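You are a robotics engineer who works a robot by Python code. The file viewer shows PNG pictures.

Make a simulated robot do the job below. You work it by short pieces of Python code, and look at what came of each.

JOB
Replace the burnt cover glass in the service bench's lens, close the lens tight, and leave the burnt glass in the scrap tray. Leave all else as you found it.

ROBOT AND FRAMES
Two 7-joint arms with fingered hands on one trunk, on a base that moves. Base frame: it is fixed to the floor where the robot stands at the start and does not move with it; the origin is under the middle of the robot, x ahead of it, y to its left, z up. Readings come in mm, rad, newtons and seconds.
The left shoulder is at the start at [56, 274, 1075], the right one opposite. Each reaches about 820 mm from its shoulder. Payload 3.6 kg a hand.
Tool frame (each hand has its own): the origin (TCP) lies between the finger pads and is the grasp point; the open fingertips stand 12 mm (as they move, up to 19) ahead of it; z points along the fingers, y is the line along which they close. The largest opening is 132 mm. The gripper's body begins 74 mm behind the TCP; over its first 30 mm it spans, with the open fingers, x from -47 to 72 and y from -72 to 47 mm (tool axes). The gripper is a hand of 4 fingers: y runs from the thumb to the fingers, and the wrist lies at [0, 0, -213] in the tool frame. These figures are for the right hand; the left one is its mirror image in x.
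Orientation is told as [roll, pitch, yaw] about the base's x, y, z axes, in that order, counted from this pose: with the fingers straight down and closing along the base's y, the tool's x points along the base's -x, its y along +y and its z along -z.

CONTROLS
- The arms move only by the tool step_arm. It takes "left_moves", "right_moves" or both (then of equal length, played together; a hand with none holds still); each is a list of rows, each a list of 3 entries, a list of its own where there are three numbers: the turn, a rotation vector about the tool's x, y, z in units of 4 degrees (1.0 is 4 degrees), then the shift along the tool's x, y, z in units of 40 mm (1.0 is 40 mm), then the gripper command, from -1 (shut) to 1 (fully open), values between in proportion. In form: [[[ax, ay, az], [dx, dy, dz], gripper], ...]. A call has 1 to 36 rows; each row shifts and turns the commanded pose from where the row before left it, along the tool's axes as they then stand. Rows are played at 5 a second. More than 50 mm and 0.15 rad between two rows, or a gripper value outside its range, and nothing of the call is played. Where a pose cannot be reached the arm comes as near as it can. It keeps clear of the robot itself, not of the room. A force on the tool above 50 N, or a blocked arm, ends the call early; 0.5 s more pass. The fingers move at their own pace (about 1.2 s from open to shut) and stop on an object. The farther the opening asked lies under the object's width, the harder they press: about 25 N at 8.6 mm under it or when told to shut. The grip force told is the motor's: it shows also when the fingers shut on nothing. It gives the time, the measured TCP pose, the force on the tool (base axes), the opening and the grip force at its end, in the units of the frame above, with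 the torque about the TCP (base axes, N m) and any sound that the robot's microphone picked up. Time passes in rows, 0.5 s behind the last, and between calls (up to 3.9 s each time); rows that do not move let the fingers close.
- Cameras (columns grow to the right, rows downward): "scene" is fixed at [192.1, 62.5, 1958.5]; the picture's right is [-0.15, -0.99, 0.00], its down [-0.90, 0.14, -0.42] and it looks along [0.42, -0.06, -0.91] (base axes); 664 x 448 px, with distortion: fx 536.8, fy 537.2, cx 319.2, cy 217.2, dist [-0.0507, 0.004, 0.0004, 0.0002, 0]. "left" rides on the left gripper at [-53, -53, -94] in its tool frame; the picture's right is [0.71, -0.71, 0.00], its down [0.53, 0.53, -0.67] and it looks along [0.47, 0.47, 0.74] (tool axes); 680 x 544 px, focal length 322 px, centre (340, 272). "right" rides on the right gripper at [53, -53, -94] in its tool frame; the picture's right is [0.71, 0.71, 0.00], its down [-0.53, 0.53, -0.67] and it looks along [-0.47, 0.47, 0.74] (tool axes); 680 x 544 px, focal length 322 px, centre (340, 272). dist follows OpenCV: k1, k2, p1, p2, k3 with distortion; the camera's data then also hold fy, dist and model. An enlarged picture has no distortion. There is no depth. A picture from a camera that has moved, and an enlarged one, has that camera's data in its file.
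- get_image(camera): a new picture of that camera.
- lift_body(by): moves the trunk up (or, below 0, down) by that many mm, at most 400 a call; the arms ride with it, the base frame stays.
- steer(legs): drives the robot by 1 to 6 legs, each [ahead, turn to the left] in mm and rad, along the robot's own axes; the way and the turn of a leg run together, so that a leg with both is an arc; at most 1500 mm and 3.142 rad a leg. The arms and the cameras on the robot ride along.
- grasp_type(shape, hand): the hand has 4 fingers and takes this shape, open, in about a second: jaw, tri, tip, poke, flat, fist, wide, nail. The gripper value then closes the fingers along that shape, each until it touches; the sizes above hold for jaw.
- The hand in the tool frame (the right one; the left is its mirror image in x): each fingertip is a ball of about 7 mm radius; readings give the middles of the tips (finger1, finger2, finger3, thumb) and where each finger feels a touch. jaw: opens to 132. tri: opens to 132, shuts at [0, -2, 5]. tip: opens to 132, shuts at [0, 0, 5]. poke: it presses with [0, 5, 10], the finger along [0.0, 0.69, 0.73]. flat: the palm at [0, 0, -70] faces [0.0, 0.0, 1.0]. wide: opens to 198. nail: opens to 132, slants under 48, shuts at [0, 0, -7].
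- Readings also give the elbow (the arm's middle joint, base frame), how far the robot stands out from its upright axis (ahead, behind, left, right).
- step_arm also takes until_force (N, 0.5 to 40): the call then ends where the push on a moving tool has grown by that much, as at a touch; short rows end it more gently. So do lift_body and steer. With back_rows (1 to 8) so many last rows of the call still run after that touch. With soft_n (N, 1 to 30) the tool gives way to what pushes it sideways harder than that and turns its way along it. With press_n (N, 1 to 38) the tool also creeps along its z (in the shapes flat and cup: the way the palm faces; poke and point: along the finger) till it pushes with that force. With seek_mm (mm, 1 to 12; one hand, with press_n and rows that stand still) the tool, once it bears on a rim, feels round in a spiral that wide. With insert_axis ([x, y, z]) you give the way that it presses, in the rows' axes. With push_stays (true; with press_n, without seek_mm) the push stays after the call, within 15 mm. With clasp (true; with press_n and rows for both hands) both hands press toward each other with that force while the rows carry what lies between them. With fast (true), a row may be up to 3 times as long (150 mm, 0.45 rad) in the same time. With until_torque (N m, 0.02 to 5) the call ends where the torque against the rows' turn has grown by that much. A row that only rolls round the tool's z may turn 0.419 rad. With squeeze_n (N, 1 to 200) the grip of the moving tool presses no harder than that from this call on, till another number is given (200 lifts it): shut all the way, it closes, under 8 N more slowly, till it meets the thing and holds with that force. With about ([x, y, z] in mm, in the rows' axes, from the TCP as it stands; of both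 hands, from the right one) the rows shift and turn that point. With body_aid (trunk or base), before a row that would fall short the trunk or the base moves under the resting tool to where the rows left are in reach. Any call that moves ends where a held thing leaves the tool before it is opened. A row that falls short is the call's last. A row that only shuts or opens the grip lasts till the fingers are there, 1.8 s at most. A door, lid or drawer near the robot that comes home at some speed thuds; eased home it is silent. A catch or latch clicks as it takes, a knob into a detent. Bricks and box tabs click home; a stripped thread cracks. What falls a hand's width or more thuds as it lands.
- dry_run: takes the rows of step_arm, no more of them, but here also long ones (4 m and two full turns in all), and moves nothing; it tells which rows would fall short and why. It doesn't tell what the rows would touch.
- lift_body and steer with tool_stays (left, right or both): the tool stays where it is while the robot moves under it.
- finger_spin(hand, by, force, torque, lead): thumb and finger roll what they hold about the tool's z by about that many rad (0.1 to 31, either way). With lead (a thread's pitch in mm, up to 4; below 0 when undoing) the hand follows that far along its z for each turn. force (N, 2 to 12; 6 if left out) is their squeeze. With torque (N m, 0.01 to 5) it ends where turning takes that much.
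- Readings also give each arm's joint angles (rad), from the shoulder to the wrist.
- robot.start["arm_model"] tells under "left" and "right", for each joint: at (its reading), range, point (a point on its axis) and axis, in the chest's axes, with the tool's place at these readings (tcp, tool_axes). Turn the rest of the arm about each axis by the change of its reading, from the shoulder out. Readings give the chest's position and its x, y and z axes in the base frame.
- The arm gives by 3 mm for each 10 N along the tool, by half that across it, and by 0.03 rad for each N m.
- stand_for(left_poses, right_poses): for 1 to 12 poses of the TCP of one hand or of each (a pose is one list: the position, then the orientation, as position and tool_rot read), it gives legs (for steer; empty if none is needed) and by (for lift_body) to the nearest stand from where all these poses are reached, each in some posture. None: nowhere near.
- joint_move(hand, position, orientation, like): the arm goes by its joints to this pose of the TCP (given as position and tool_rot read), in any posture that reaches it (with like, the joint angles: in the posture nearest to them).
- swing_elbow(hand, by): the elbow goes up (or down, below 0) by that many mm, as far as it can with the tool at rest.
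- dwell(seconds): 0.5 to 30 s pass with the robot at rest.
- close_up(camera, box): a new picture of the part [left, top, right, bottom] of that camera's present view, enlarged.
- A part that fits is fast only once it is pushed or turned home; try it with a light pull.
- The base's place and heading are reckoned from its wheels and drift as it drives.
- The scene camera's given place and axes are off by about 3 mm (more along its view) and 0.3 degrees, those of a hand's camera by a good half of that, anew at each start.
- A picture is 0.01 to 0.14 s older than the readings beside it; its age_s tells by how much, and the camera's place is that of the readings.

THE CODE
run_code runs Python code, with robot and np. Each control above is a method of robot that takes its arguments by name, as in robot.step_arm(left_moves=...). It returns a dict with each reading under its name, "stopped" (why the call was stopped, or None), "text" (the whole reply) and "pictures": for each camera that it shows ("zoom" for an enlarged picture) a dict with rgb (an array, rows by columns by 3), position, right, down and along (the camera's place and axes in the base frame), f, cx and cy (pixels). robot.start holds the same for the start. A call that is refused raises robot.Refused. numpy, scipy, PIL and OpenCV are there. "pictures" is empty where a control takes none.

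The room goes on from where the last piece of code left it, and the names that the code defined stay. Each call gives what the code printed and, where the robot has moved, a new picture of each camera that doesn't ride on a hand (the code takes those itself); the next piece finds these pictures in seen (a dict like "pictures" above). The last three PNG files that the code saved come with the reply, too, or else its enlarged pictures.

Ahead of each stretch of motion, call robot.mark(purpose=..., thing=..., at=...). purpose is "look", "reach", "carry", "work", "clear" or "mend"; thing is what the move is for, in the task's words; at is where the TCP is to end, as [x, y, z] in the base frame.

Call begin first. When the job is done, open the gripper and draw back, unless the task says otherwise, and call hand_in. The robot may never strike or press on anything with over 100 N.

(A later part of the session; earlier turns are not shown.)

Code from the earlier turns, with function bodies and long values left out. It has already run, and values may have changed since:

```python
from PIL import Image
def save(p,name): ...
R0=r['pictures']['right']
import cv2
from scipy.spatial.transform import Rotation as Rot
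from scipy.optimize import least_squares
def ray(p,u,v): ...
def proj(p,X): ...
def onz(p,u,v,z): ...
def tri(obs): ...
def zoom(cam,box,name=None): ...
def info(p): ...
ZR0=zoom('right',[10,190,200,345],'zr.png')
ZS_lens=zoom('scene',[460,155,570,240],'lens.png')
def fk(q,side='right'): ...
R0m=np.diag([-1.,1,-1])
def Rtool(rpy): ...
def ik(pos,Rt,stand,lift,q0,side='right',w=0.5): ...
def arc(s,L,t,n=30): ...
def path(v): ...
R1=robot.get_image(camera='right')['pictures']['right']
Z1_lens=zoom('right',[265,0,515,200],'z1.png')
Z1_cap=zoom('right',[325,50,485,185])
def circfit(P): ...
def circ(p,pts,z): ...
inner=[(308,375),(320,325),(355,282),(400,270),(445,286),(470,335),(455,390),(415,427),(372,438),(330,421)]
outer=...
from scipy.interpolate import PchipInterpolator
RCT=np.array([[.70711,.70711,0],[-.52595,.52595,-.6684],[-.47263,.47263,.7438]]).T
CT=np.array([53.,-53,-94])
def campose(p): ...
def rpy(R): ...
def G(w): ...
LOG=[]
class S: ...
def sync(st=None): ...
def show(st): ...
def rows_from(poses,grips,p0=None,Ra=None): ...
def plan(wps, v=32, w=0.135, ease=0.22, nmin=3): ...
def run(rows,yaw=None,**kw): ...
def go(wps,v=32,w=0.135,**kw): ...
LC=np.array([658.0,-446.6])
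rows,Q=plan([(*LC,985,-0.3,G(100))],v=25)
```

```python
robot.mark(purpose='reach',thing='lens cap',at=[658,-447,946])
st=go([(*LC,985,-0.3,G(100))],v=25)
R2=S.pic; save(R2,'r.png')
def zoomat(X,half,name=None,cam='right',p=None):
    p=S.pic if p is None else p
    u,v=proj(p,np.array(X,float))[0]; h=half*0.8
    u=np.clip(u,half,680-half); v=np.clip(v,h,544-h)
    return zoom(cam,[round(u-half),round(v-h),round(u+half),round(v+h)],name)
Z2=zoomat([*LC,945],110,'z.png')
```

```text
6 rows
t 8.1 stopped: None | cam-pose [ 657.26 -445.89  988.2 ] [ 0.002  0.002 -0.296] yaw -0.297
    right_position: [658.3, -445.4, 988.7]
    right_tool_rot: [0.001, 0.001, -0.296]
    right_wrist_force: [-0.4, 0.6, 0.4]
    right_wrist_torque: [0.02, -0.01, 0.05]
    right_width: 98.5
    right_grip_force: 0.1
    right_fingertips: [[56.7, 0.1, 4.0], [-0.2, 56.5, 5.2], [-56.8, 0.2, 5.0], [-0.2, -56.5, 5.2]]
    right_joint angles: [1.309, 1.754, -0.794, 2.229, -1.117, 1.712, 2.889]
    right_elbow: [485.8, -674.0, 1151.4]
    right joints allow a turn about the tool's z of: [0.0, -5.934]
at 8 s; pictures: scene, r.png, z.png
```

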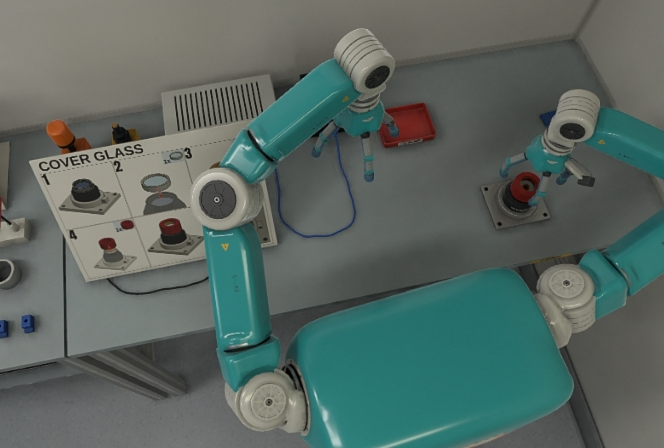

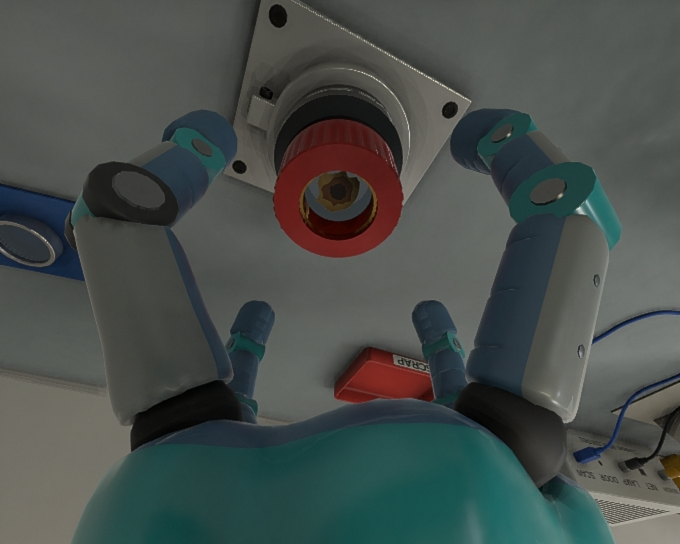

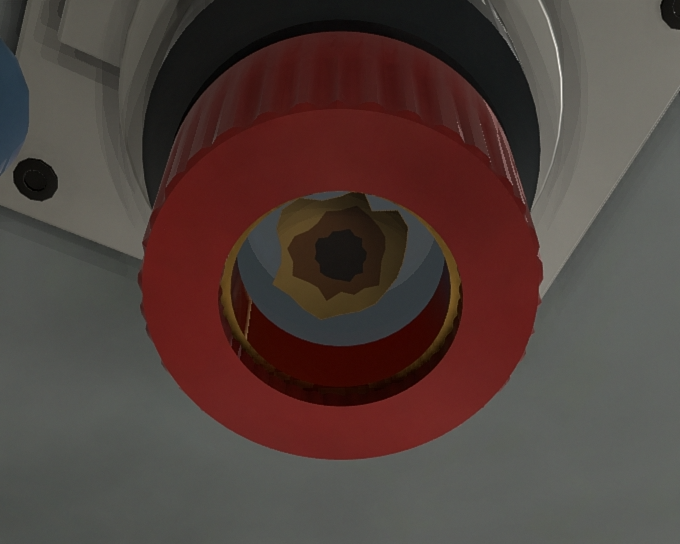

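```python
from scipy.ndimage import map_coordinates, gaussian_filter
from PIL import ImageDraw
def cpts(c,z,r,a): return np.c_[c[0]+r*np.cos(a),c[1]+r*np.sin(a),np.full(len(a),z)]
def edges(p,c,z,r,rng=8,arcs=None,n=120,minq=2.0):
    im=gaussian_filter(np.asarray(p['rgb'],float),(0.8,0.8,0)); a=np.linspace(0,2*np.pi,n,endpoint=False)
    U=proj(p,cpts(c,z,r,a)); T=proj(p,cpts(c,z,r,a+1e-3))-U; N=np.c_[T[:,1],-T[:,0]]; N/=np.linalg.norm(N,axis=1)[:,None]
    t=np.arange(-rng,rng+.01,.25); out=[]
    for k,(u,nn) in enumerate(zip(U,N)):
        if arcs is not None and not arcs(u,a[k]): continue
        q=u+t[:,None]*nn
        if q.min()<1 or q[:,0].max()>im.shape[1]-2 or q[:,1].max()>im.shape[0]-2: continue
        prof=np.stack([map_coordinates(im[...,ch],[q[:,1],q[:,0]],order=1) for ch in range(3)],1)
        g=np.linalg.norm(np.gradient(prof,.25,axis=0),axis=1); g=gaussian_filter(g,2); i=g.argmax()
        if g[i]>minq and 0<i<len(t)-1: out.append(q[i])
    return np.array(out)
def fitviews(obs,x0,fixz=None,fixr=None):
    def unpack(x): return x[:2],(x[2] if fixz is None else fixz),(x[3] if fixr is None else fixr)
    def f(x):
        c,z,r=unpack(x); res=[]
        for p,E in obs:
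            Pp=np.array([onz(p,u+.5,v+.5,z) for u,v in E]); res.append(np.linalg.norm(Pp[:,:2]-c,axis=1)-r)
        return np.concatenate(res)
    s=least_squares(f,x0,loss='soft_l1',f_scale=0.1); c,z,r=unpack(s.x)
    return np.r_[c,z,r],float(np.median(np.abs(s.fun)))
def overlay(p,circs,name,pts=None):
    im=Image.fromarray(np.asarray(p['rgb']).astype(np.uint8)); d=ImageDraw.Draw(im)
    for (c,z,r) in circs:
        for u,v in proj(p,cpts(c,z,r,np.linspace(0,2*np.pi,90))): d.ellipse([u-1.3,v-1.3,u+.3,v+.3],fill=(0,255,0))
    if pts is not None:
        for u,v in pts: d.point([u,v],fill=(255,255,0))
    im.save(name)
in2=[(219,285),(240,235),(285,200),(340,190),(400,202),(445,238),(462,290),(445,355),(395,394),(340,406),(280,391),(235,348)]
for z in (950,953,956): print(z,circ(Z2,in2,z),circ(Z1_lens,inner,z))
c2,r2,_=circ(Z2,in2,953.5); c1,r1,_=circ(Z1_lens,inner,953.5)
E2=edges(Z2,c2,953.5,r2,4);E1=edges(Z1_cap,c1,953.5,r1,4)
print(fitviews([(Z2,E2),(Z1_cap,E1)],[658,-446,953,17.7]))
for z in (951,953,955): print(fitviews([(Z2,E2)],[658,-446,953,17.7],fixz=z),fitviews([(Z1_cap,E1)],[658,-446,953,17.7],fixz=z))
x,_=fitviews([(Z2,E2),(Z1_cap,E1)],[658,-446,953,17.7])
overlay(Z2,[(x[:2],x[2],x[3]),(x[:2],x[2],29),(x[:2],x[2]-28,29)],'z.png',E2)
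Z2_pad=zoom('right',[0,180,125,280],'z2.png')
Z2_plate=zoom('right',[205,0,485,224],'z3.png')
```

```text
950 (array([ 660.647, -444.829]), np.float64(18.551507368007567), np.float64(0.14165807075198053)) (array([ 657.999, -445.651]), np.float64(18.016448120841268), np.float64(0.25922322409669024))
953 (array([ 659.071, -445.656]), np.float64(18.13052006010707), np.float64(0.13844343979694285)) (array([ 657.894, -446.809]), np.float64(17.750849377061783), np.float64(0.25540175150562067))
956 (array([ 657.496, -446.484]), np.float64(17.709532752200392), np.float64(0.13522880884191213)) (array([ 657.79 , -447.967]), np.float64(17.485250633242597), np.float64(0.25158027891446094))
(array([ 657.986, -446.612,  955.48 ,   17.708]), 0.31676803037472645)
(array([ 660.415, -445.039,  951.   ,   18.375]), 0.02349035842899383) (array([ 657.976, -445.809,  951.   ,   18.049]), 0.02778786478395112)
(array([ 659.36 , -445.591,  953.   ,   18.095]), 0.02307496412020349) (array([ 657.906, -446.583,  953.   ,   17.871]), 0.02771705368021138)
(array([ 658.305, -446.144,  955.   ,   17.814]), 0.022617972448042423) (array([ 657.836, -447.356,  955.   ,   17.692]), 0.027646117718338914)
at 8 s; pictures: z.png, z2.png, z3.png
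```

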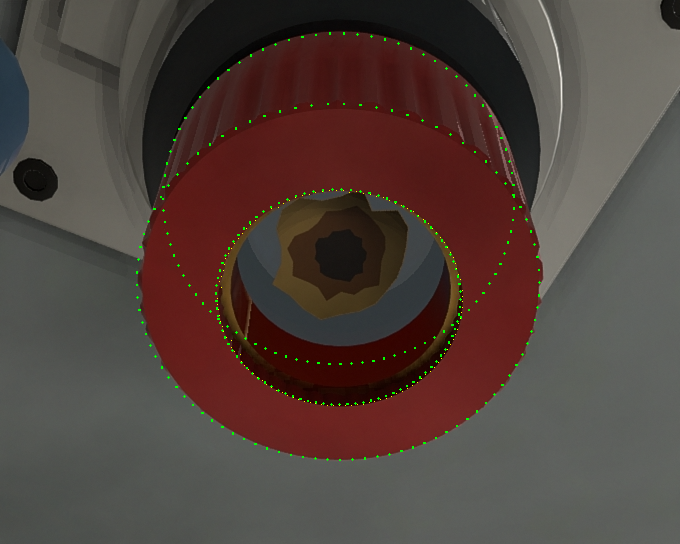

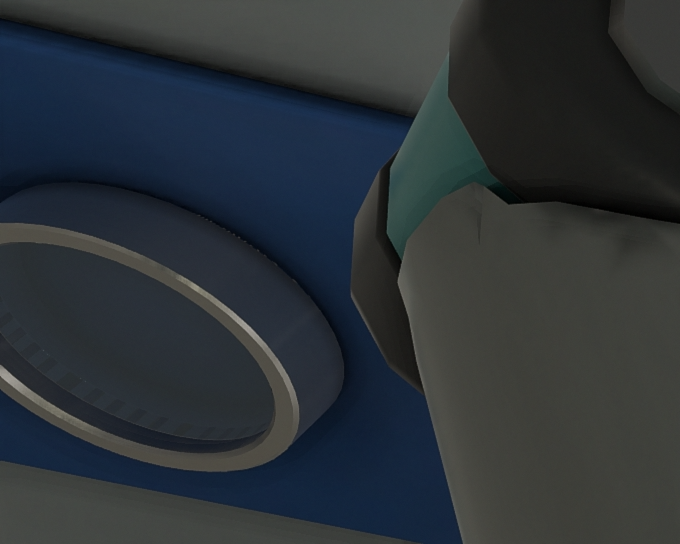

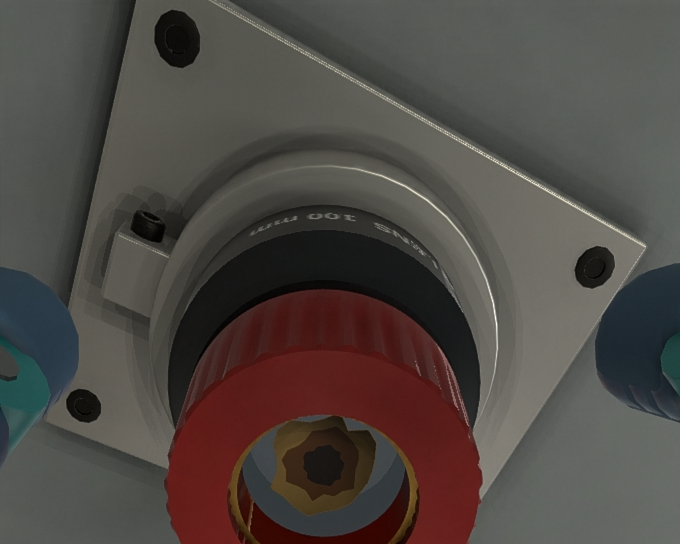

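```python
LC=np.array([658.0,-446.4])
rows,Q=plan([(*LC,947,-0.28,G(78))],v=16)
rows+=[[[0,0,0],[0,0,0],-1.0]]*2
st=run(rows,yaw=-0.28)
R3=S.pic; save(R3,'r.png')
Z3=zoomat([*LC,945],130,'z.png')
c,r,_=circ(Z3,[tuple(x) for x in proj(Z3,cpts(LC,955.3,17.75,np.linspace(0,6,12)))],955.3)
E3=edges(Z3,LC,955.3,17.75,14)
for z in (953,955,957): print(fitviews([(Z3,E3)],[658,-446,953,17.7],fixz=z))
```

```text
t 10.7 stopped: None | cam-pose [ 658.49 -445.09  946.52] [ 0.002 -0.002 -0.281] yaw -0.282
    right_position: [660.1, -445.7, 947.5]
    right_tool_rot: [0.001, -0.005, -0.283]
    right_wrist_force: [1.2, 2.8, -0.2]
    right_mean force: [0.3, 1.8, -0.15]
    right_wrist_torque: [0.03, -0.01, 0.05]
    right_width: 57.0
    right_grip_force: 24.7
    right_fingertips: [[33.1, 0.3, 5.3], [-0.2, 30.0, 3.9], [-32.5, -0.2, 3.8], [-0.1, -35.8, 3.7]]
    right_touch: [[30.5, -1.3, 5.1], [0.0, 26.8, 3.6], [-29.1, 0.1, 4.2], [-0.2, -31.8, 4.2]]
    right_joint angles: [1.216, 1.765, -0.838, 2.29, -1.208, 1.597, 2.876]
    right_elbow: [483.8, -677.5, 1142.6]
    right joints allow a turn about the tool's z of: [0.0, -5.934]
(array([ 659.645, -444.813,  953.   ,   18.126]), 0.054835978307473)
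(array([ 658.109, -445.651,  955.   ,   17.71 ]), 0.05394524082691632)
(array([ 656.574, -446.489,  957.   ,   17.294]), 0.05390999281528863)
at 11 s; pictures: scene, r.png, z.png
```

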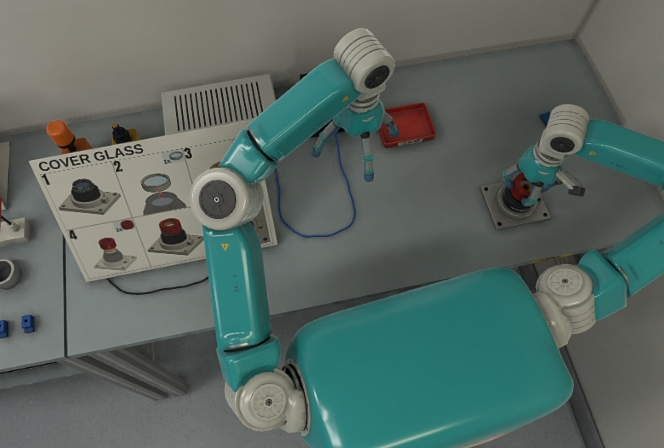

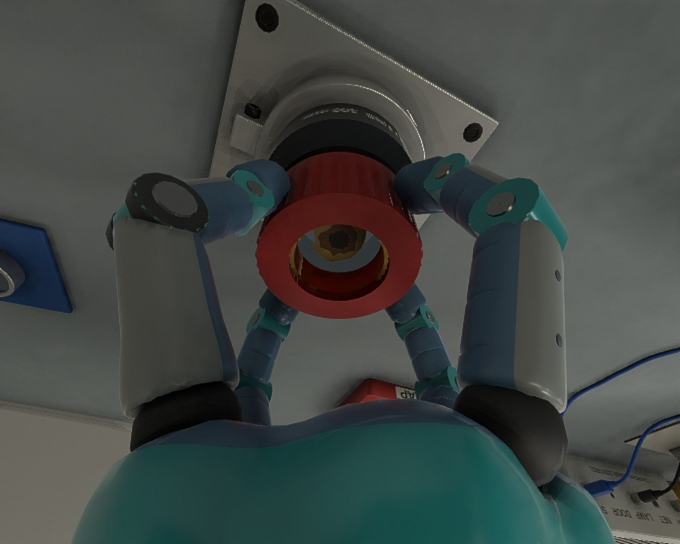

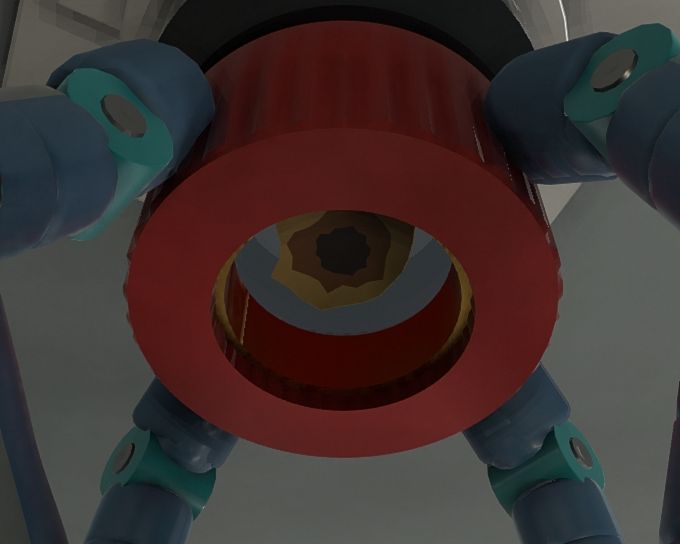

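```python
def turn(total,lead=0.0,about=None,vmax=0.3,g=-1.0,ramp=(0.06,0.14,0.22),tail=(0.2,0.1),**kw):
    # total>0: clockwise from above (about tool +z); lead: mm along tool z per turn of the same sign
    a=abs(total); r=[x for x in ramp if x<vmax]; t=[x for x in tail if x<vmax]
    rest=a-sum(r)-sum(t)
    if rest>0:
        n=int(np.ceil(rest/vmax)); s=np.array(r+[vmax]*n+t)
    else: s=np.array(r+t)
    s=s*a/s.sum()*np.sign(total)
    rows=[[[0,0,float(x/np.radians(4))],[0,0,float(lead*x/(2*np.pi)/40)],g] for x in s]
    if about is not None: kw['about']=[float(x) for x in about]
    return rows,kw
STILL=lambda g,n=1:[[[0,0,0],[0,0,0],float(g)]]*n
robot.mark(purpose='work',thing='lens cap',at=[658,-446,948])
AB=[0.5,-2.6,0]
rows,kw=turn(-1.9,2.0,AB)
st=run(rows,yaw=S.yaw+1.9,**kw)
R4=S.pic; save(R4,'r.png'); Z4=zoomat([*LC,945],130,'z.png')
E4=edges(Z4,LC,955.8,17.75,25)
for z in (953,955,957,959): print(fitviews([(Z4,E4)],[658,-446,953,17.7],fixz=z))
```

```text
t 12.9 stopped: None | cam-pose [ 654.05 -449.11  946.64] [0.001 0.    1.621] yaw 1.621
    right_position: [654.8, -447.6, 948.4]
    right_tool_rot: [0.001, -0.002, 1.621]
    right_wrist_force: [0.5, -1.4, 0.3]
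    right_wrist_torque: [0.03, -0.04, -0.01]
    right_width: 57.0
    right_grip_force: 24.9
    right_fingertips: [[33.1, 0.3, 5.3], [-0.2, 30.0, 3.9], [-32.5, -0.2, 3.8], [-0.1, -35.8, 3.7]]
    right_touch: [[30.0, -1.2, 5.0], [-0.2, 27.0, 3.5], [-28.8, -0.2, 3.5], [0.4, -33.2, 3.6]]
    right_joint angles: [1.166, 1.775, -0.782, 2.297, -1.197, 1.604, 0.969]
    right_elbow: [481.8, -675.9, 1144.1]
    right joints allow a turn about the tool's z of: [1.92, -4.014]
(array([ 653.571, -447.933,  953.   ,   18.081]), 0.12822852873908985)
(array([ 654.853, -449.106,  955.   ,   17.667]), 0.12599072483993723)
(array([ 656.135, -450.279,  957.   ,   17.253]), 0.12484061043505434)
(array([ 657.417, -451.452,  959.   ,   16.839]), 0.12398526284413691)
at 13 s; pictures: scene, r.png, z.png
```

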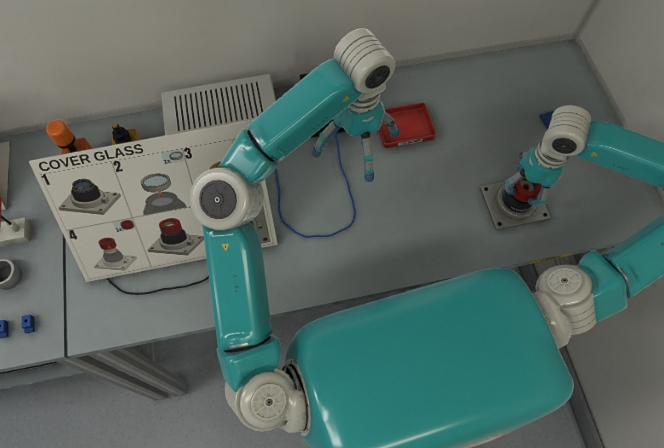

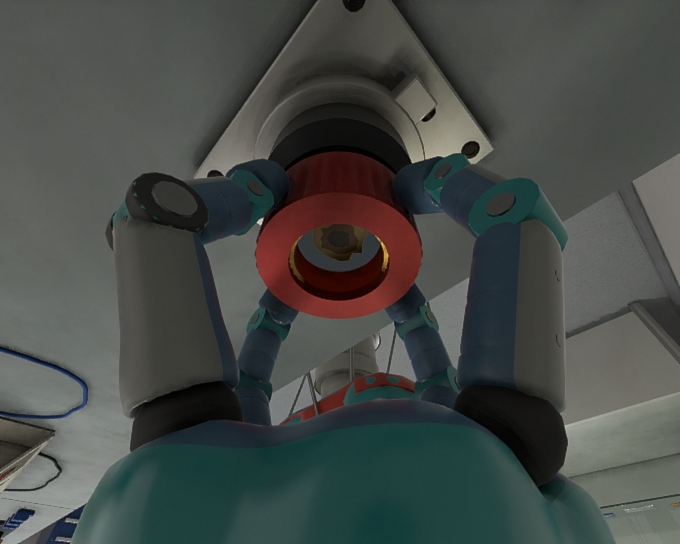

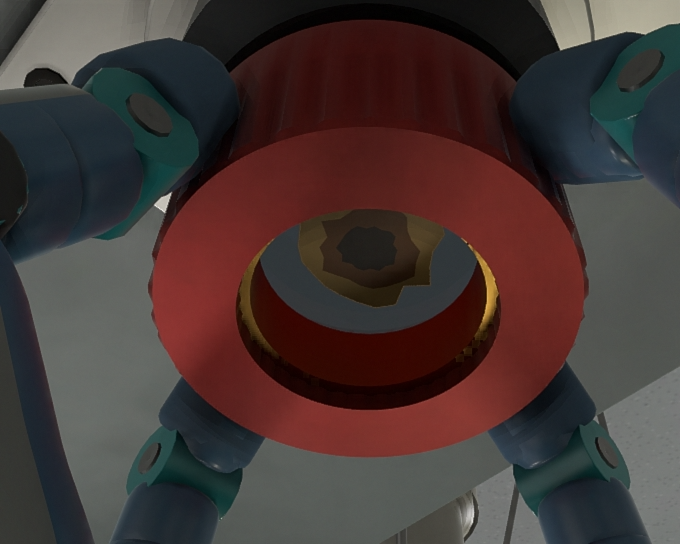

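```python
rows,kw=turn(-1.9,2.0,AB,ramp=(0.12,0.22))
st=run(rows,yaw=S.yaw+1.9,**kw)
R5=S.pic; Z5=zoomat([*LC,945],130,'z5.png')
if st['stopped'] is None and np.linalg.norm(st['right_wrist_force'])<8:
    rows,kw=turn(-1.95,2.0,AB,ramp=(0.12,0.22))
    st=run(rows,yaw=S.yaw+1.95,**kw)
    R6=S.pic; save(R6,'r.png'); Z6=zoomat([*LC,945],130,'z6.png')
```

```text
t 15.1 stopped: None | cam-pose [ 658.12 -450.73  947.23] [ 0.    -0.002 -2.767] yaw 3.517
    right_position: [660.3, -451.2, 947.9]
    right_tool_rot: [0.0, -0.001, -2.767]
    right_wrist_force: [0.8, -0.3, -0.4]
    right_wrist_torque: [-0.04, 0.05, -0.06]
    right_width: 57.0
    right_grip_force: 24.2
    right_fingertips: [[33.1, 0.0, 4.1], [-0.2, 30.0, 3.9], [-32.5, -0.2, 3.8], [-0.1, -35.8, 3.7]]
    right_touch: [[30.2, -0.7, 4.1], [0.0, 27.2, 4.1], [-28.7, -0.4, 4.6], [0.2, -32.6, 4.0]]
    right_joint angles: [1.105, 1.765, -0.717, 2.279, -1.206, 1.618, -0.939]
    right_elbow: [481.7, -681.4, 1137.2]
    right joints allow a turn about the tool's z of: [3.84, -2.094]
t 17.4 stopped: None | cam-pose [ 659.93 -447.52  948.36] [ 0.002 -0.001 -0.814] yaw 5.47
    right_position: [659.5, -447.5, 948.4]
    right_tool_rot: [0.003, -0.003, -0.813]
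    right_wrist_force: [3.2, -0.2, -0.7]
    right_wrist_torque: [0.0, -0.04, -0.08]
    right_width: 56.9
    right_grip_force: 25.2
    right_fingertips: [[33.1, 0.0, 4.1], [-0.2, 30.0, 3.9], [-32.5, -0.2, 3.8], [-0.1, -35.8, 3.7]]
    right_touch: [[29.9, -1.4, 4.1], [0.2, 27.5, 4.2], [-28.8, 0.2, 3.2], [-0.4, -31.4, 3.8]]
    right_joint angles: [0.997, 1.716, -0.59, 2.278, -1.227, 1.655, -2.859]
    right_elbow: [489.1, -677.5, 1130.9]
    right joints allow a turn about the tool's z of: [5.76, -0.175]
at 17 s; pictures: scene, z5.png, r.png, z6.png
```

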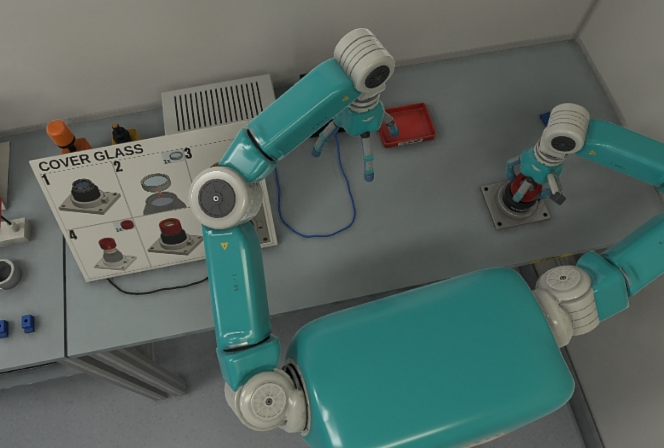

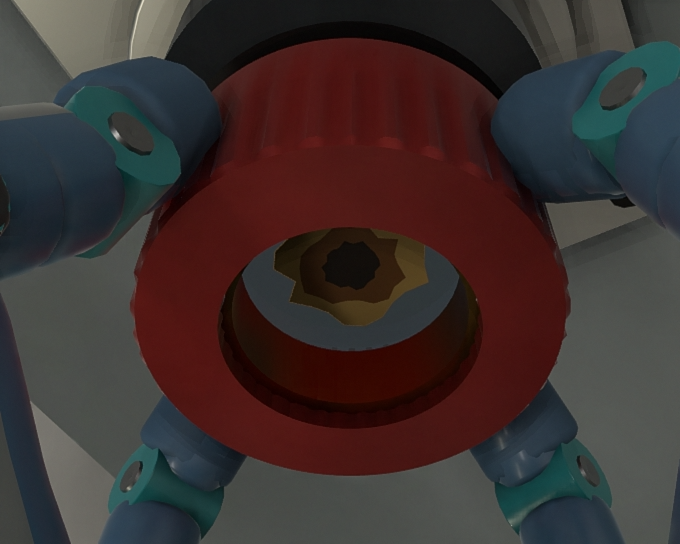

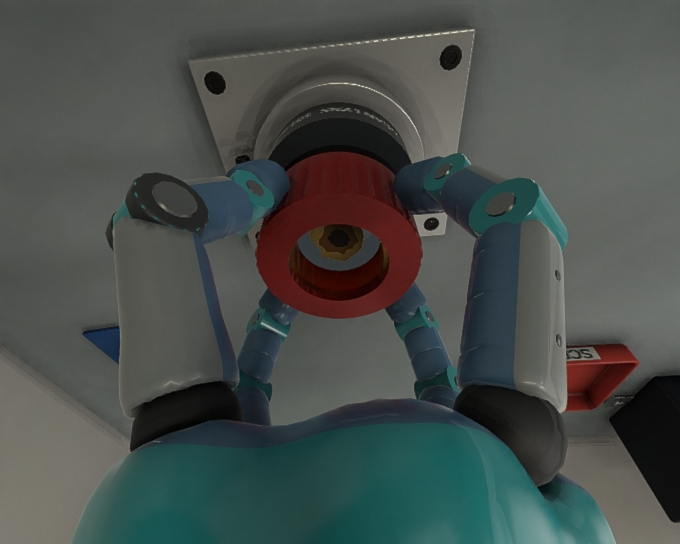

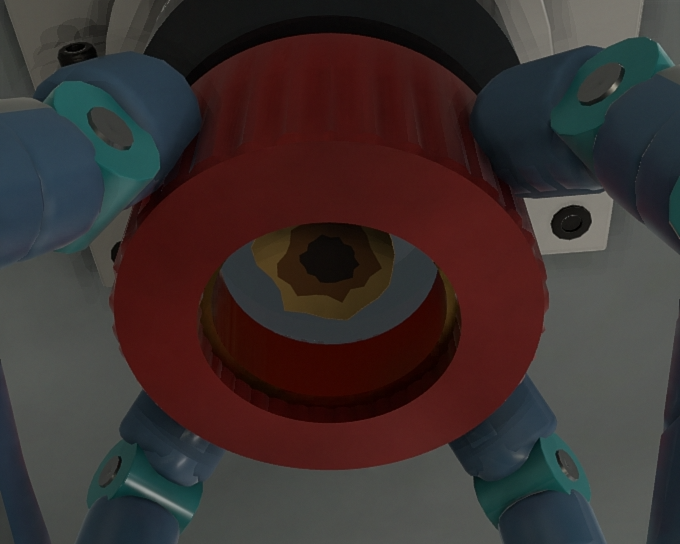

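```python
robot.mark(purpose='work',thing='lens cap',at=[660,-447.5,960])
rows=[[[0,0,0],[0,0,-d/40],-1.0] for d in (1,1.5,2,2.5,2.5,2.5)]
st=run(rows,until_force=5)
R7=S.pic; save(R7,'r.png'); Z7=zoomat([*LC,945],130,'z.png')
```

```text
t 18.6 stopped: stopped in row 4 (right hand): the force on the tool changed by as much as was asked; the commanded pose now lies on the row's line, as far along as the tool got | cam-pose [ 659.84 -447.53  948.15] [ 0.003 -0.002 -0.813] yaw 5.47
    right_position: [659.5, -447.5, 948.3]
    right_tool_rot: [0.003, -0.003, -0.813]
    right_wrist_force: [3.2, -0.6, 0.3]
    right_wrist_torque: [-0.03, -0.04, -0.01]
    right_width: 56.9
    right_grip_force: 24.7
    right_fingertips: [[33.1, 0.0, 4.1], [-0.2, 30.0, 3.9], [-32.5, -0.2, 3.8], [-0.1, -35.8, 3.7]]
    right_touch: [[30.6, -1.3, 4.6], [0.7, 27.2, 4.1], [-29.7, -0.1, 4.2], [0.5, -32.3, 3.6]]
    right_joint angles: [0.995, 1.716, -0.588, 2.278, -1.229, 1.653, -2.859]
    right_elbow: [490.0, -683.6, 1130.0]
    right joints allow a turn about the tool's z of: [5.76, -0.175]
    stopped in row 4 (right hand): the force on the tool changed by as much as was asked; the commanded pose now lies on the row's line, as far along as the tool got
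at 19 s; pictures: scene, r.png, z.png
```

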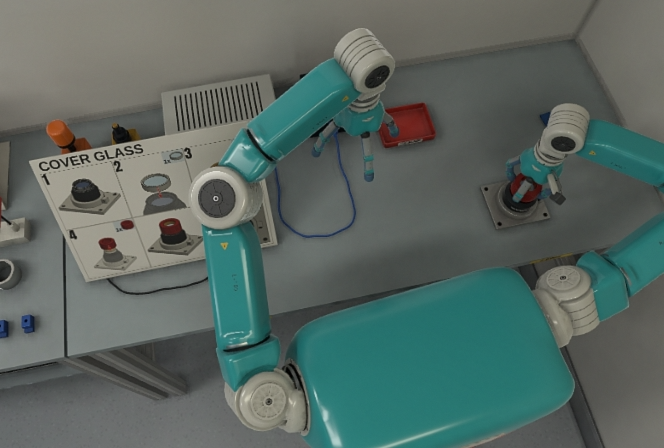

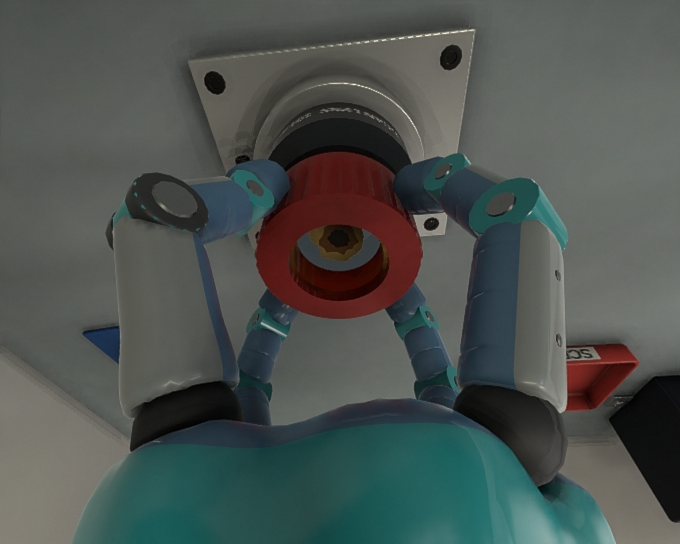

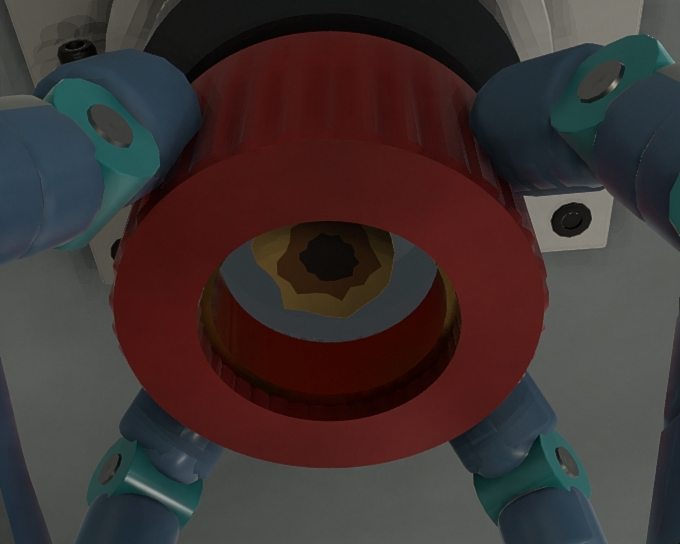

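```python
SC={'FR':(705.5,-500.5,866.6),'FL':(699,-390.5,866.6),'NL':(609.5,-396,866.6),'NR':(616,-506,866.6)}
def blob(p,X,rad_mm=4.6):
    im=np.asarray(p['rgb'],float).mean(2); u,v=proj(p,np.array(X))[0]
    rp=rad_mm*p['f']/np.dot(np.array(X)-p['position'],p['along']); w=int(rp*2.2)
    if not(rp*1.3<u<680-rp*1.3 and rp*1.0<v<544-rp*1.3): return None
    u0,v0=max(0,int(u-w)),max(0,int(v-w)); sub=im[v0:int(v+w),u0:int(u+w)]
    th=(np.percentile(sub,8)+np.percentile(sub,70))/2*0.8
    m=(sub<th).astype(np.uint8); n,lab,stt,cen=cv2.connectedComponentsWithStats(m)
    best=None
    for i in range(1,n):
        cnt=cv2.findContours((lab==i).astype(np.uint8),cv2.RETR_EXTERNAL,cv2.CHAIN_APPROX_NONE)[0][0]
        A=cv2.contourArea(cnt)
        if 0.35<A/(np.pi*rp*rp)<1.6:
            M=cv2.moments(cv2.convexHull(cnt)); c=(M['m10']/M['m00']+u0+.5,M['m01']/M['m00']+v0+.5)
            d=np.hypot(c[0]-u,c[1]-v)
            if best is None or d<best[0]: best=(d,c,A/(np.pi*rp*rp))
    return best
views={'1':Z1_lens,'2':Z2_plate,'3':R3,'4':R4,'5':R5,'6':R6,'7':R7}
OB=[]
tiles=[]
for k,p in views.items():
    im=Image.fromarray(p['rgb']); d=ImageDraw.Draw(im)
    for n,X in SC.items():
        b=blob(p,X)
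        if b: 
            print(k,n,np.round(b[1],1),round(b[0],1),round(b[2],2)); OB.append((k,n,b[1])); u,v=b[1]; d.line([u-6,v,u+6,v],fill=(0,255,0)); d.line([u,v-6,u,v+6],fill=(0,255,0))
    tiles.append(im.crop((0,0,680,544)))
M=Image.new('RGB',(680*2,272*2))
for i,k in enumerate([2,3,4,5]): M.paste(tiles[k].crop((0,0,680,272)),((i%2)*680,(i//2)*272))
M.save('m.png')
```

```text
1 FR [102.1 212.2] 8.9 1.19
1 FL [325.7 486.7] 5.3 0.92
1 NL [567.3 305.5] 5.3 1.13
2 FR [ 83.7 405.8] 13.4 1.02
2 NL [594.8 267.2] 12.0 1.16
2 NR [177.4  39. ] 17.6 1.35
3 FL [378.1 257.2] 7.4 0.8
3 NL [472.7 132.6] 6.6 1.01
4 FL [210.6 184.3] 10.7 1.6
4 NR [464.8 153.4] 8.0 1.56
5 NL [208.9 109. ] 7.1 1.07
5 NR [309.8 264.5] 10.5 0.85
6 FL [431.4 224. ] 5.4 0.77
6 NL [450.8  57.4] 6.5 1.19
6 NR [215.  83.] 7.8 1.12
7 FL [431.4 224. ] 5.2 0.77
7 NL [450.9  57.4] 6.5 1.19
7 NR [214.8  82.8] 7.5 1.11
at 19 s; pictures: m.png
```

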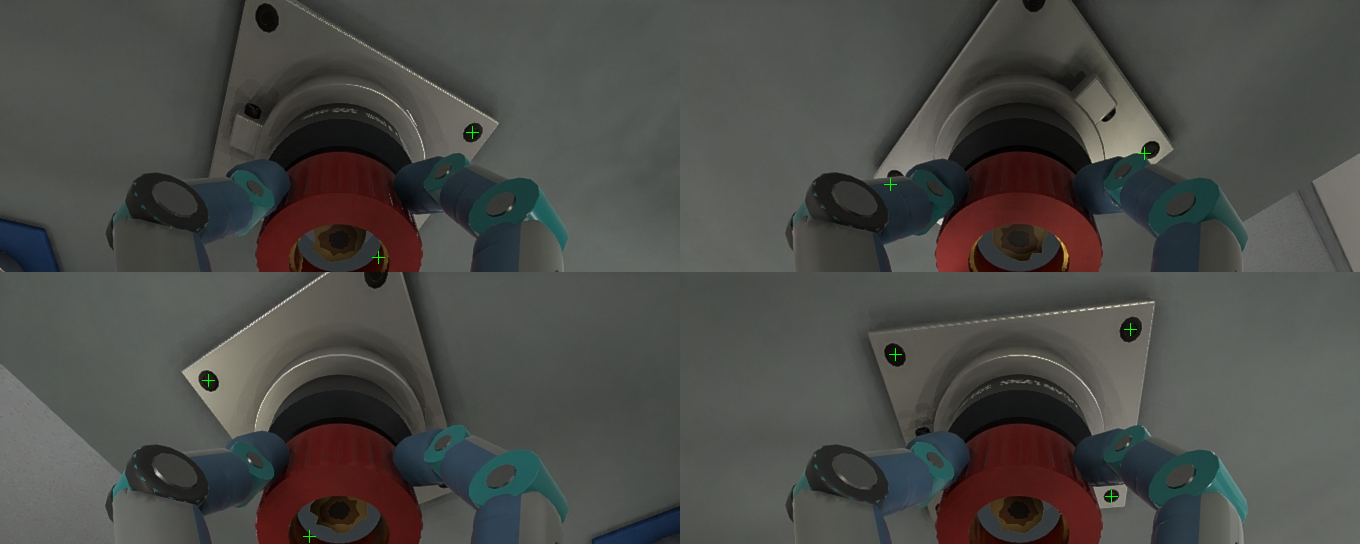

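```python
bad={('3','FL'),('4','FL'),('4','NR'),('5','NR')}
OB2=[o for o in OB if (o[0],o[1]) not in bad and o[0]!='7']+[('3','NR',(267.0,17.8)),('4','NR',(470.6,149.6))]
def corr(p,m,dp=np.zeros(6)):
    q=dict(p); Rc=np.array([p['right'],p['down'],p['along']]).T; tp,Rt=campose(p)
    Rc2=Rc@Rot.from_rotvec(m[3:]).as_matrix(); pos=np.array(p['position'])+Rt@m[:3]
    D=Rot.from_rotvec(dp[3:]).as_matrix(); pos=tp+D@(pos-tp)+dp[:3]; Rc2=D@Rc2
    q['position']=pos; q['right'],q['down'],q['along']=Rc2.T; return q
def planepts(p,E,z):
    d=((E[:,0]+.5-p['cx'])/p['f'])[:,None]*p['right']+((E[:,1]+.5-p['cy'])/p['f'])[:,None]*p['down']+p['along']
    return p['position']+d*((z-p['position'][2])/d[:,2])[:,None]
# cap bore edges in the later views: same place in the hand as in view 3
P3=planepts(Z3,E3,955.0); tp,Rt=campose(Z3); loc=(P3-tp)@Rt
def boreedges(Z):
    tp,Rt=campose(Z); W=loc@Rt.T+tp; c,r,_=circfit(W); z=W[:,2].mean()
    return edges(Z,c,z,r,4,minq=1.0)
CV={'1':(Z1_cap,E1,0),'2':(Z2,E2,0),'3':(Z3,boreedges(Z3),0),'4':(Z4,boreedges(Z4),1.9),'5':(Z5,boreedges(Z5),3.8),'6':(Z6,boreedges(Z6),5.75)}
keys=list(CV)
def resid(x):
    m=x[:6]; c=x[6:8]; zc,rb,pitch,zp,ang,a,b=x[8:15]; D=x[15:].reshape(-1,6); res=[]
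    Rz=np.array([[np.cos(ang),-np.sin(ang)],[np.sin(ang),np.cos(ang)]])
    sg={'FR':(1,-1),'FL':(1,1),'NL':(-1,1),'NR':(-1,-1)}
    for k,n,uv in OB2:
        p=corr(views[k],m,D[keys.index(k)]); X=np.r_[c+Rz@(np.array(sg[n])*[a,b]),zp]
        res+=list((proj(p,X)[0]-uv)/p['f']*321.6/0.5)
    for i,k in enumerate(keys):
        Z,E,t=CV[k]; Pp=planepts(corr(Z,m,D[i]),E,zc+pitch*t/2/np.pi)
        res+=list((np.linalg.norm(Pp[:,:2]-c,axis=1)-rb)/0.3)
    res+=list((D/[.5,.5,.5,.0015,.0015,.0015]).ravel())+list(m/[1.7,1.7,1.7,.003,.003,.003])+[(a-45)/.3,(b-55)/.3]
    return np.array(res)
x0=np.r_[np.zeros(6),657.7,-448.4,955,17.75,2,866.6,0.06,45,55,np.zeros(36)]
s=least_squares(resid,x0,loss='soft_l1',x_scale=np.r_[[1,1,1,.003,.003,.003],np.ones(6),.01,1,1,np.tile([1,1,1,.003,.003,.003],6)])
sd=np.sqrt(np.diag(np.linalg.inv(s.jac.T@s.jac)))
print('mount',s.x[:6],sd[:6]); print('c,zc,rb,pitch,zp,ang,a,b',s.x[6:15],sd[6:15]); print(s.x[15:].reshape(-1,6)); print(s.fun[:2*len(OB2)].round(1))
MNT=s.x[:6].copy(); FIT=s.x.copy()
p=corr(Z3,MNT); tp,Rt=campose(Z3); c3,r3,_=circfit(planepts(p,CV['3'][1],s.x[8]-s.x[15+12+2])); print('cap in tool',(np.r_[c3,s.x[8]]-tp)@Rt,r3)
```

```text
mount [ 0.669 -2.518  0.002 -0.001 -0.001 -0.   ] [0.466 0.589 1.7   0.002 0.002 0.002]
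c,zc,rb,pitch,zp,ang,a,b [ 657.385 -448.671  954.342   17.819    1.363  868.831    0.064   44.777   54.786] [0.301 0.409 1.804 0.098 0.496 1.979 0.003 0.236 0.283]
[[-0.439  0.551  0.844  0.001  0.001  0.   ]
 [ 0.145 -0.255 -0.422 -0.001  0.001  0.   ]
 [ 0.029 -0.925 -0.155 -0.001  0.001  0.   ]
 [ 0.598  0.382  0.45   0.002  0.001 -0.   ]
 [ 0.075 -0.67   0.068 -0.     0.    -0.   ]
 [-0.367  0.639 -0.522 -0.    -0.001 -0.   ]]
[-0.3  0.1  0.3 -0.4  0.2 -0.2 -0.1 -0.   0.4 -0.4 -0.6 -0.5  0.1  0.2 -0.2 -0.1 -0.1 -0.6 -0.2  0.5  0.3  0.1 -0.4 -0.3 -0.6  0.9]
cap in tool [ 0.32  -2.853 -7.825] 17.808730656841238
at 19 s; pictures: none, as the robot has not moved
```

```python
LC=np.array([657.4,-448.7])
def cc(p): return corr(p,MNT)
def rewind(total,shift,gopen,gclose=-1.0,vmax=0.4):
    a=abs(total); head=[0.05,0.14,0.28]; tail=[0.28,0.14,0.07]
    n=int(np.ceil((a-sum(head)-sum(tail))/vmax)); s=np.array(head+[vmax]*n+tail); s=s*a/s.sum()*np.sign(total)
    poses=[(S.pos.copy(),S.R.copy())]; R=S.R.copy(); p=S.pos.copy(); wts=np.zeros(len(s)); wts[[0,1]]=[.3,.7]
    for x,k in zip(s,wts):
        R=R@Rot.from_rotvec([0,0,x]).as_matrix(); p=p+k*np.array(shift); poses.append((p.copy(),R.copy()))
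    rows=rows_from(poses,[gopen]*len(poses))
    for r,x in zip(rows[1:],s): r[0]=[0,0,float(x/np.radians(4))]
    rows[0]=[[0,0,0],[0,0,0],gopen]
    if gclose is not None: rows+=STILL(gclose,2)
    return rows
sh=S.R@np.array([0.32,-2.85,0])+[0.4,0,0]; sh[2]=0; print(sh)
robot.mark(purpose='reach',thing='lens cap',at=[657.4,-448.7,948])
st=run(rewind(5.75,sh,G(78)),yaw=S.yaw-5.75)
Z8=zoomat([*LC,945],130,'z.png')
def tipc(st):
    t=np.array(st['right_fingertips']); return np.array([(t[0,0]+t[2,0])/2,(t[1,1]+t[3,1])/2])
print(tipc(st))
```

```text
[-1.891 -1.726  0.   ]
t 25.4 stopped: None | cam-pose [ 656.44 -447.45  946.66] [-0.005  0.002 -0.284] yaw -0.284
    right_position: [657.8, -447.8, 947.3]
    right_tool_rot: [-0.007, 0.0, -0.284]
    right_wrist_force: [-0.7, 0.9, 0.2]
    right_mean force: [-0.15, 0.83, 0.08]
    right_wrist_torque: [0.04, 0.01, 0.02]
    right_width: 54.6
    right_grip_force: 24.9
    right_fingertips: [[31.5, 0.4, 5.5], [-0.3, 33.3, 5.5], [-32.9, -0.2, 4.2], [0.7, -33.2, 3.9]]
    right_touch: [[29.9, 0.1, 4.6], [0.1, 29.0, 4.5], [-28.4, -0.1, 4.4], [0.1, -29.0, 3.8]]
    right_joint angles: [1.152, 1.758, -0.777, 2.288, -1.213, 1.609, 2.878]
    right_elbow: [485.3, -680.6, 1140.1]
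    right joints allow a turn about the tool's z of: [0.0, -5.934]
[-0.7   0.05]
at 25 s; pictures: scene, z.png
```

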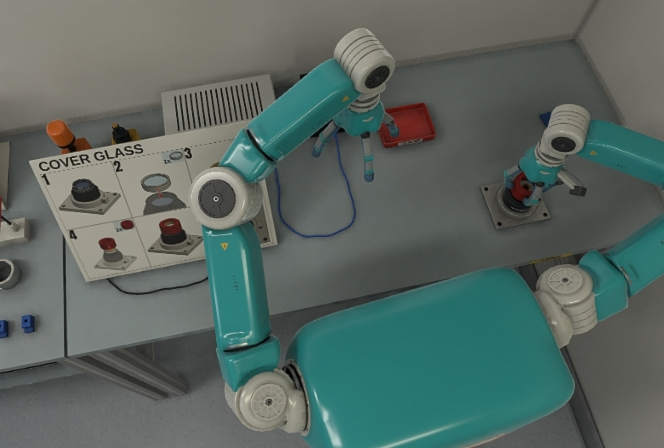

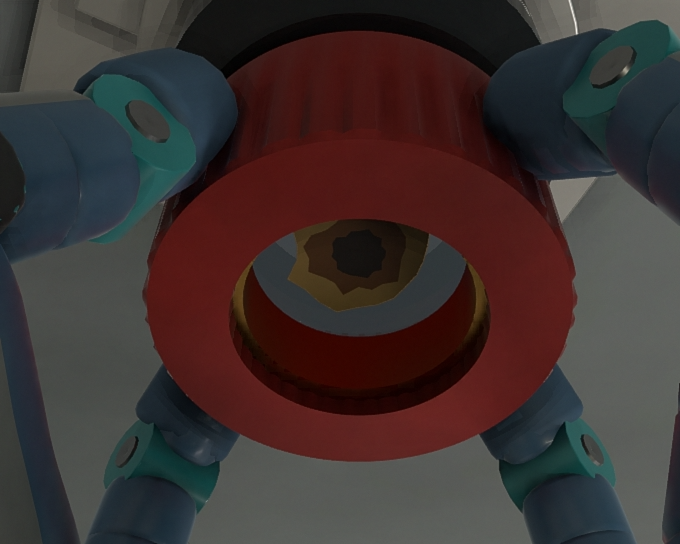

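```python
def bore(Z,z0,r=17.81,c=None,rng=14):
    p=cc(Z); c=LC if c is None else c
    E=edges(p,c,z0,r,rng,minq=1.0); x,e=fitviews([(p,E)],[*c,z0,r],fixr=r)
    E=edges(p,x[:2],x[2],r,3,minq=1.0); x,e=fitviews([(p,E)],x,fixr=r)
    tp,Rt=campose(Z); return x[:3],(x[:3]-tp)@Rt,e
print(bore(Z8,955.5))
robot.mark(purpose='work',thing='lens cap',at=[657.4,-448.7,950])
rows,kw=turn(-2.9,4.5,[-0.3,0,0],ramp=(0.1,0.2))
st=run(rows+STILL(-1,2),yaw=S.yaw+2.9,**kw)
Z9=zoomat([*LC,945],130,'z.png'); print(bore(Z9,957))
```

```text
(array([ 656.348, -447.738,  955.245]), array([ 0.027, -0.34 , -8.586]), 0.023292218271457443)
t 28.3 stopped: None | cam-pose [ 659.21 -447.13  948.07] [-0.001 -0.004  2.623] yaw 2.623
    right_position: [659.3, -448.6, 948.9]
    right_tool_rot: [0.0, -0.003, 2.625]
    right_wrist_force: [0.9, 3.2, -2.7]
    right_mean force: [0.8, 3.72, -3.4]
    right_wrist_torque: [-0.03, -0.05, -0.03]
    right_width: 54.3
    right_grip_force: 25.0
    right_fingertips: [[31.5, 0.4, 5.5], [-0.6, 32.4, 5.4], [-32.9, -0.2, 4.2], [0.7, -33.2, 3.9]]
    right_touch: [[28.3, -0.4, 5.3], [0.4, 28.3, 5.1], [-29.1, -0.2, 4.5], [-0.2, -28.8, 3.9]]
    right_joint angles: [1.105, 1.758, -0.724, 2.285, -1.21, 1.613, -0.035]
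    right_elbow: [482.0, -681.5, 1141.2]
    right joints allow a turn about the tool's z of: [2.967, -2.967]
(array([ 656.801, -447.905,  954.378]), array([-1.732,  1.864, -6.298]), 0.13346094639105743)
at 28 s; pictures: scene, z.png
```

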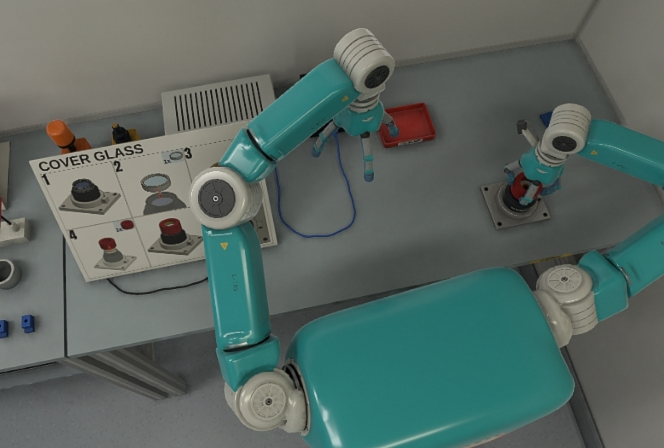

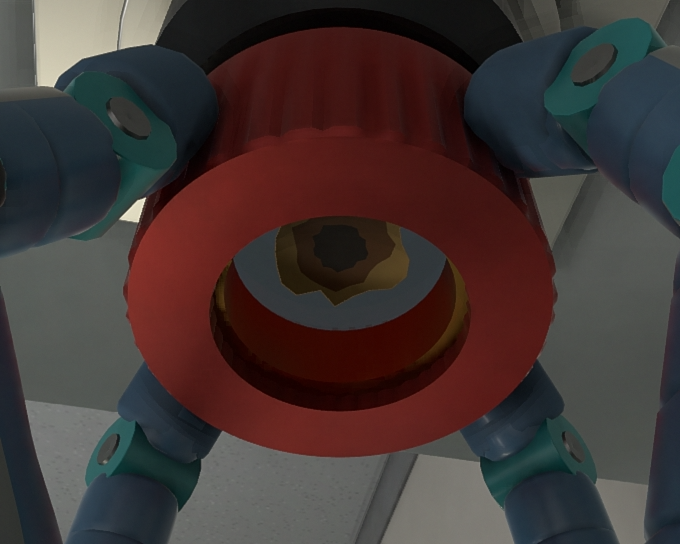

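```python
rows,kw=turn(-2.85,2.0,[-0.1,0,0],ramp=(0.1,0.2))
st=run(rows+STILL(-1,2),yaw=S.yaw+2.85,**kw)
Z10=zoomat([*LC,945],130,'z.png'); 
def bore_in_hand(Z,loc=(0,-0.3,-8.6),r=17.81,rng=8):
    tp,Rt=campose(Z); X=tp+Rt@np.array(loc); return bore(Z,X[2],r,X[:2],rng)
print(bore_in_hand(Z9),bore_in_hand(Z10))
```

```text
t 31.2 stopped: None | cam-pose [ 657.15 -448.55  949.29] [ 0.001 -0.    -0.807] yaw 5.476
    right_position: [659.0, -448.4, 949.4]
    right_tool_rot: [0.0, 0.001, -0.807]
    right_wrist_force: [0.1, 3.9, -3.1]
    right_mean force: [0.88, 3.67, -3.25]
    right_wrist_torque: [-0.03, 0.03, -0.08]
    right_width: 54.3
    right_grip_force: 24.9
    right_fingertips: [[32.7, -0.2, 4.8], [-0.6, 33.2, 5.7], [-32.9, -0.2, 4.2], [-0.1, -31.6, 4.3]]
    right_touch: [[28.4, -0.5, 4.4], [0.3, 29.2, 5.5], [-30.2, -0.6, 4.1], [0.3, -28.8, 4.1]]
    right_joint angles: [0.967, 1.726, -0.564, 2.281, -1.223, 1.651, -2.871]
    right_elbow: [488.0, -680.6, 1128.6]
    right joints allow a turn about the tool's z of: [5.76, -0.175]
(array([ 659.433, -446.711,  956.522]), array([-0.046, -0.479, -8.447]), 0.018747055783549627) (array([ 656.956, -448.528,  957.611]), array([ 0.152, -0.112, -8.319]), 0.0224897959226098)
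at 31 s; pictures: scene, z.png
```

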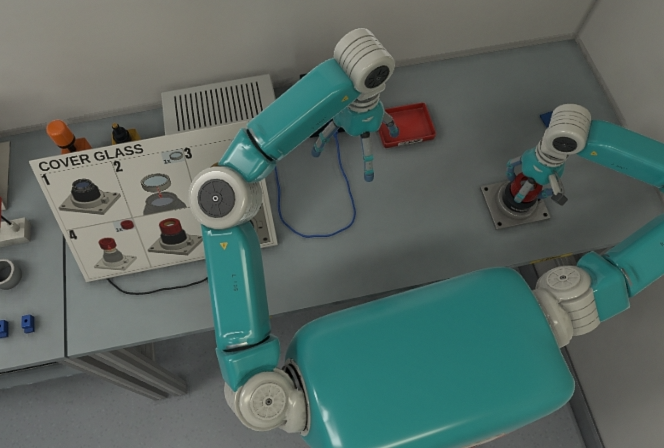

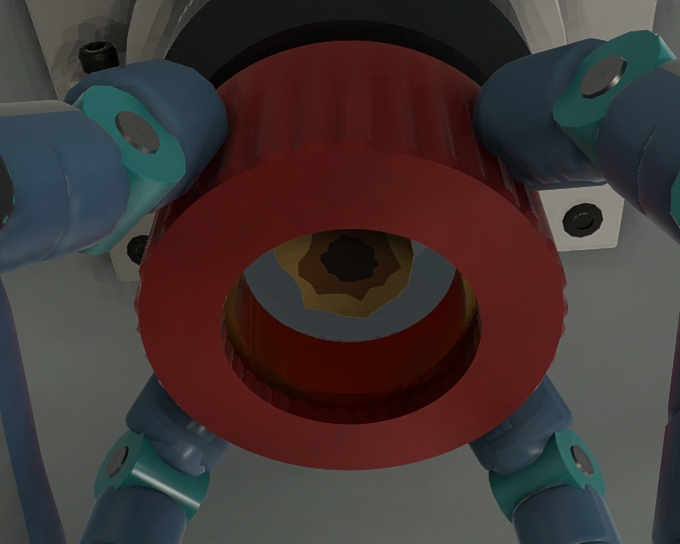

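```python
robot.mark(purpose='reach',thing='lens cap',at=[657.4,-448.5,949])
st=run(rewind(5.75,[0.1,0.4,-0.5],G(76)),yaw=S.yaw-5.75)
Z11=zoomat([*LC,945],130); b=bore_in_hand(Z11,rng=12); print(b,tipc(st))
robot.mark(purpose='work',thing='lens cap',at=[657.4,-448.7,952])
rows,kw=turn(-2.9,4.5,[b[1][0],b[1][1],0],ramp=(0.1,0.2))
st=run(rows+STILL(-1,2),yaw=S.yaw+2.9,**kw)
Z12=zoomat([*LC,945],130,'z.png'); print(bore_in_hand(Z12,b[1]))
```

```text
t 38.2 stopped: None | cam-pose [ 656.3  -448.24  949.57] [-0.006 -0.002 -0.281] yaw -0.281
    right_position: [658.8, -448.5, 950.5]
    right_tool_rot: [-0.005, -0.003, -0.281]
    right_wrist_force: [-0.1, -0.1, -0.1]
    right_mean force: [-0.56, -0.29, 0.33]
    right_wrist_torque: [-0.01, -0.02, -0.03]
    right_width: 54.8
    right_grip_force: 25.1
    right_fingertips: [[33.7, 0.2, 4.3], [-0.6, 33.2, 5.7], [-33.4, 0.0, 3.7], [-0.1, -33.4, 4.7]]
    right_touch: [[29.0, -0.2, 3.7], [-0.2, 30.3, 4.5], [-30.1, 0.5, 4.0], [-0.7, -28.7, 4.5]]
    right_joint angles: [1.147, 1.758, -0.764, 2.29, -1.213, 1.614, 2.876]
    right_elbow: [487.9, -677.9, 1143.4]
    right joints allow a turn about the tool's z of: [0.0, -5.934]
(array([ 656.399, -448.419,  956.625]), array([-0.157, -0.19 , -7.051]), 0.020887530122140063) [ 0.15 -0.1 ]
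t 41.1 stopped: None | cam-pose [ 659.04 -448.43  949.63] [-0.002 -0.003  2.622] yaw 2.622
    right_position: [658.5, -448.4, 950.6]
    right_tool_rot: [-0.003, -0.003, 2.62]
    right_wrist_force: [0.7, 2.7, -1.7]
    right_mean force: [0.41, 2.44, -1.3]
    right_wrist_torque: [-0.01, -0.04, -0.01]
    right_width: 54.8
    right_grip_force: 24.9
    right_fingertips: [[32.0, 0.1, 4.1], [-0.6, 33.2, 5.7], [-33.4, 0.0, 3.7], [-0.1, -33.4, 4.7]]
    right_touch: [[29.0, -0.6, 4.1], [0.4, 30.3, 5.0], [-30.0, 1.0, 4.1], [0.3, -28.8, 4.1]]
    right_joint angles: [1.04, 1.738, -0.658, 2.279, -1.22, 1.628, -0.026]
    right_elbow: [484.8, -678.5, 1138.4]
    right joints allow a turn about the tool's z of: [2.967, -2.967]
(array([ 658.961, -448.185,  956.568]), array([-0.208, -0.187, -6.934]), 0.021007470072056833)
at 41 s; pictures: scene, z.png
```

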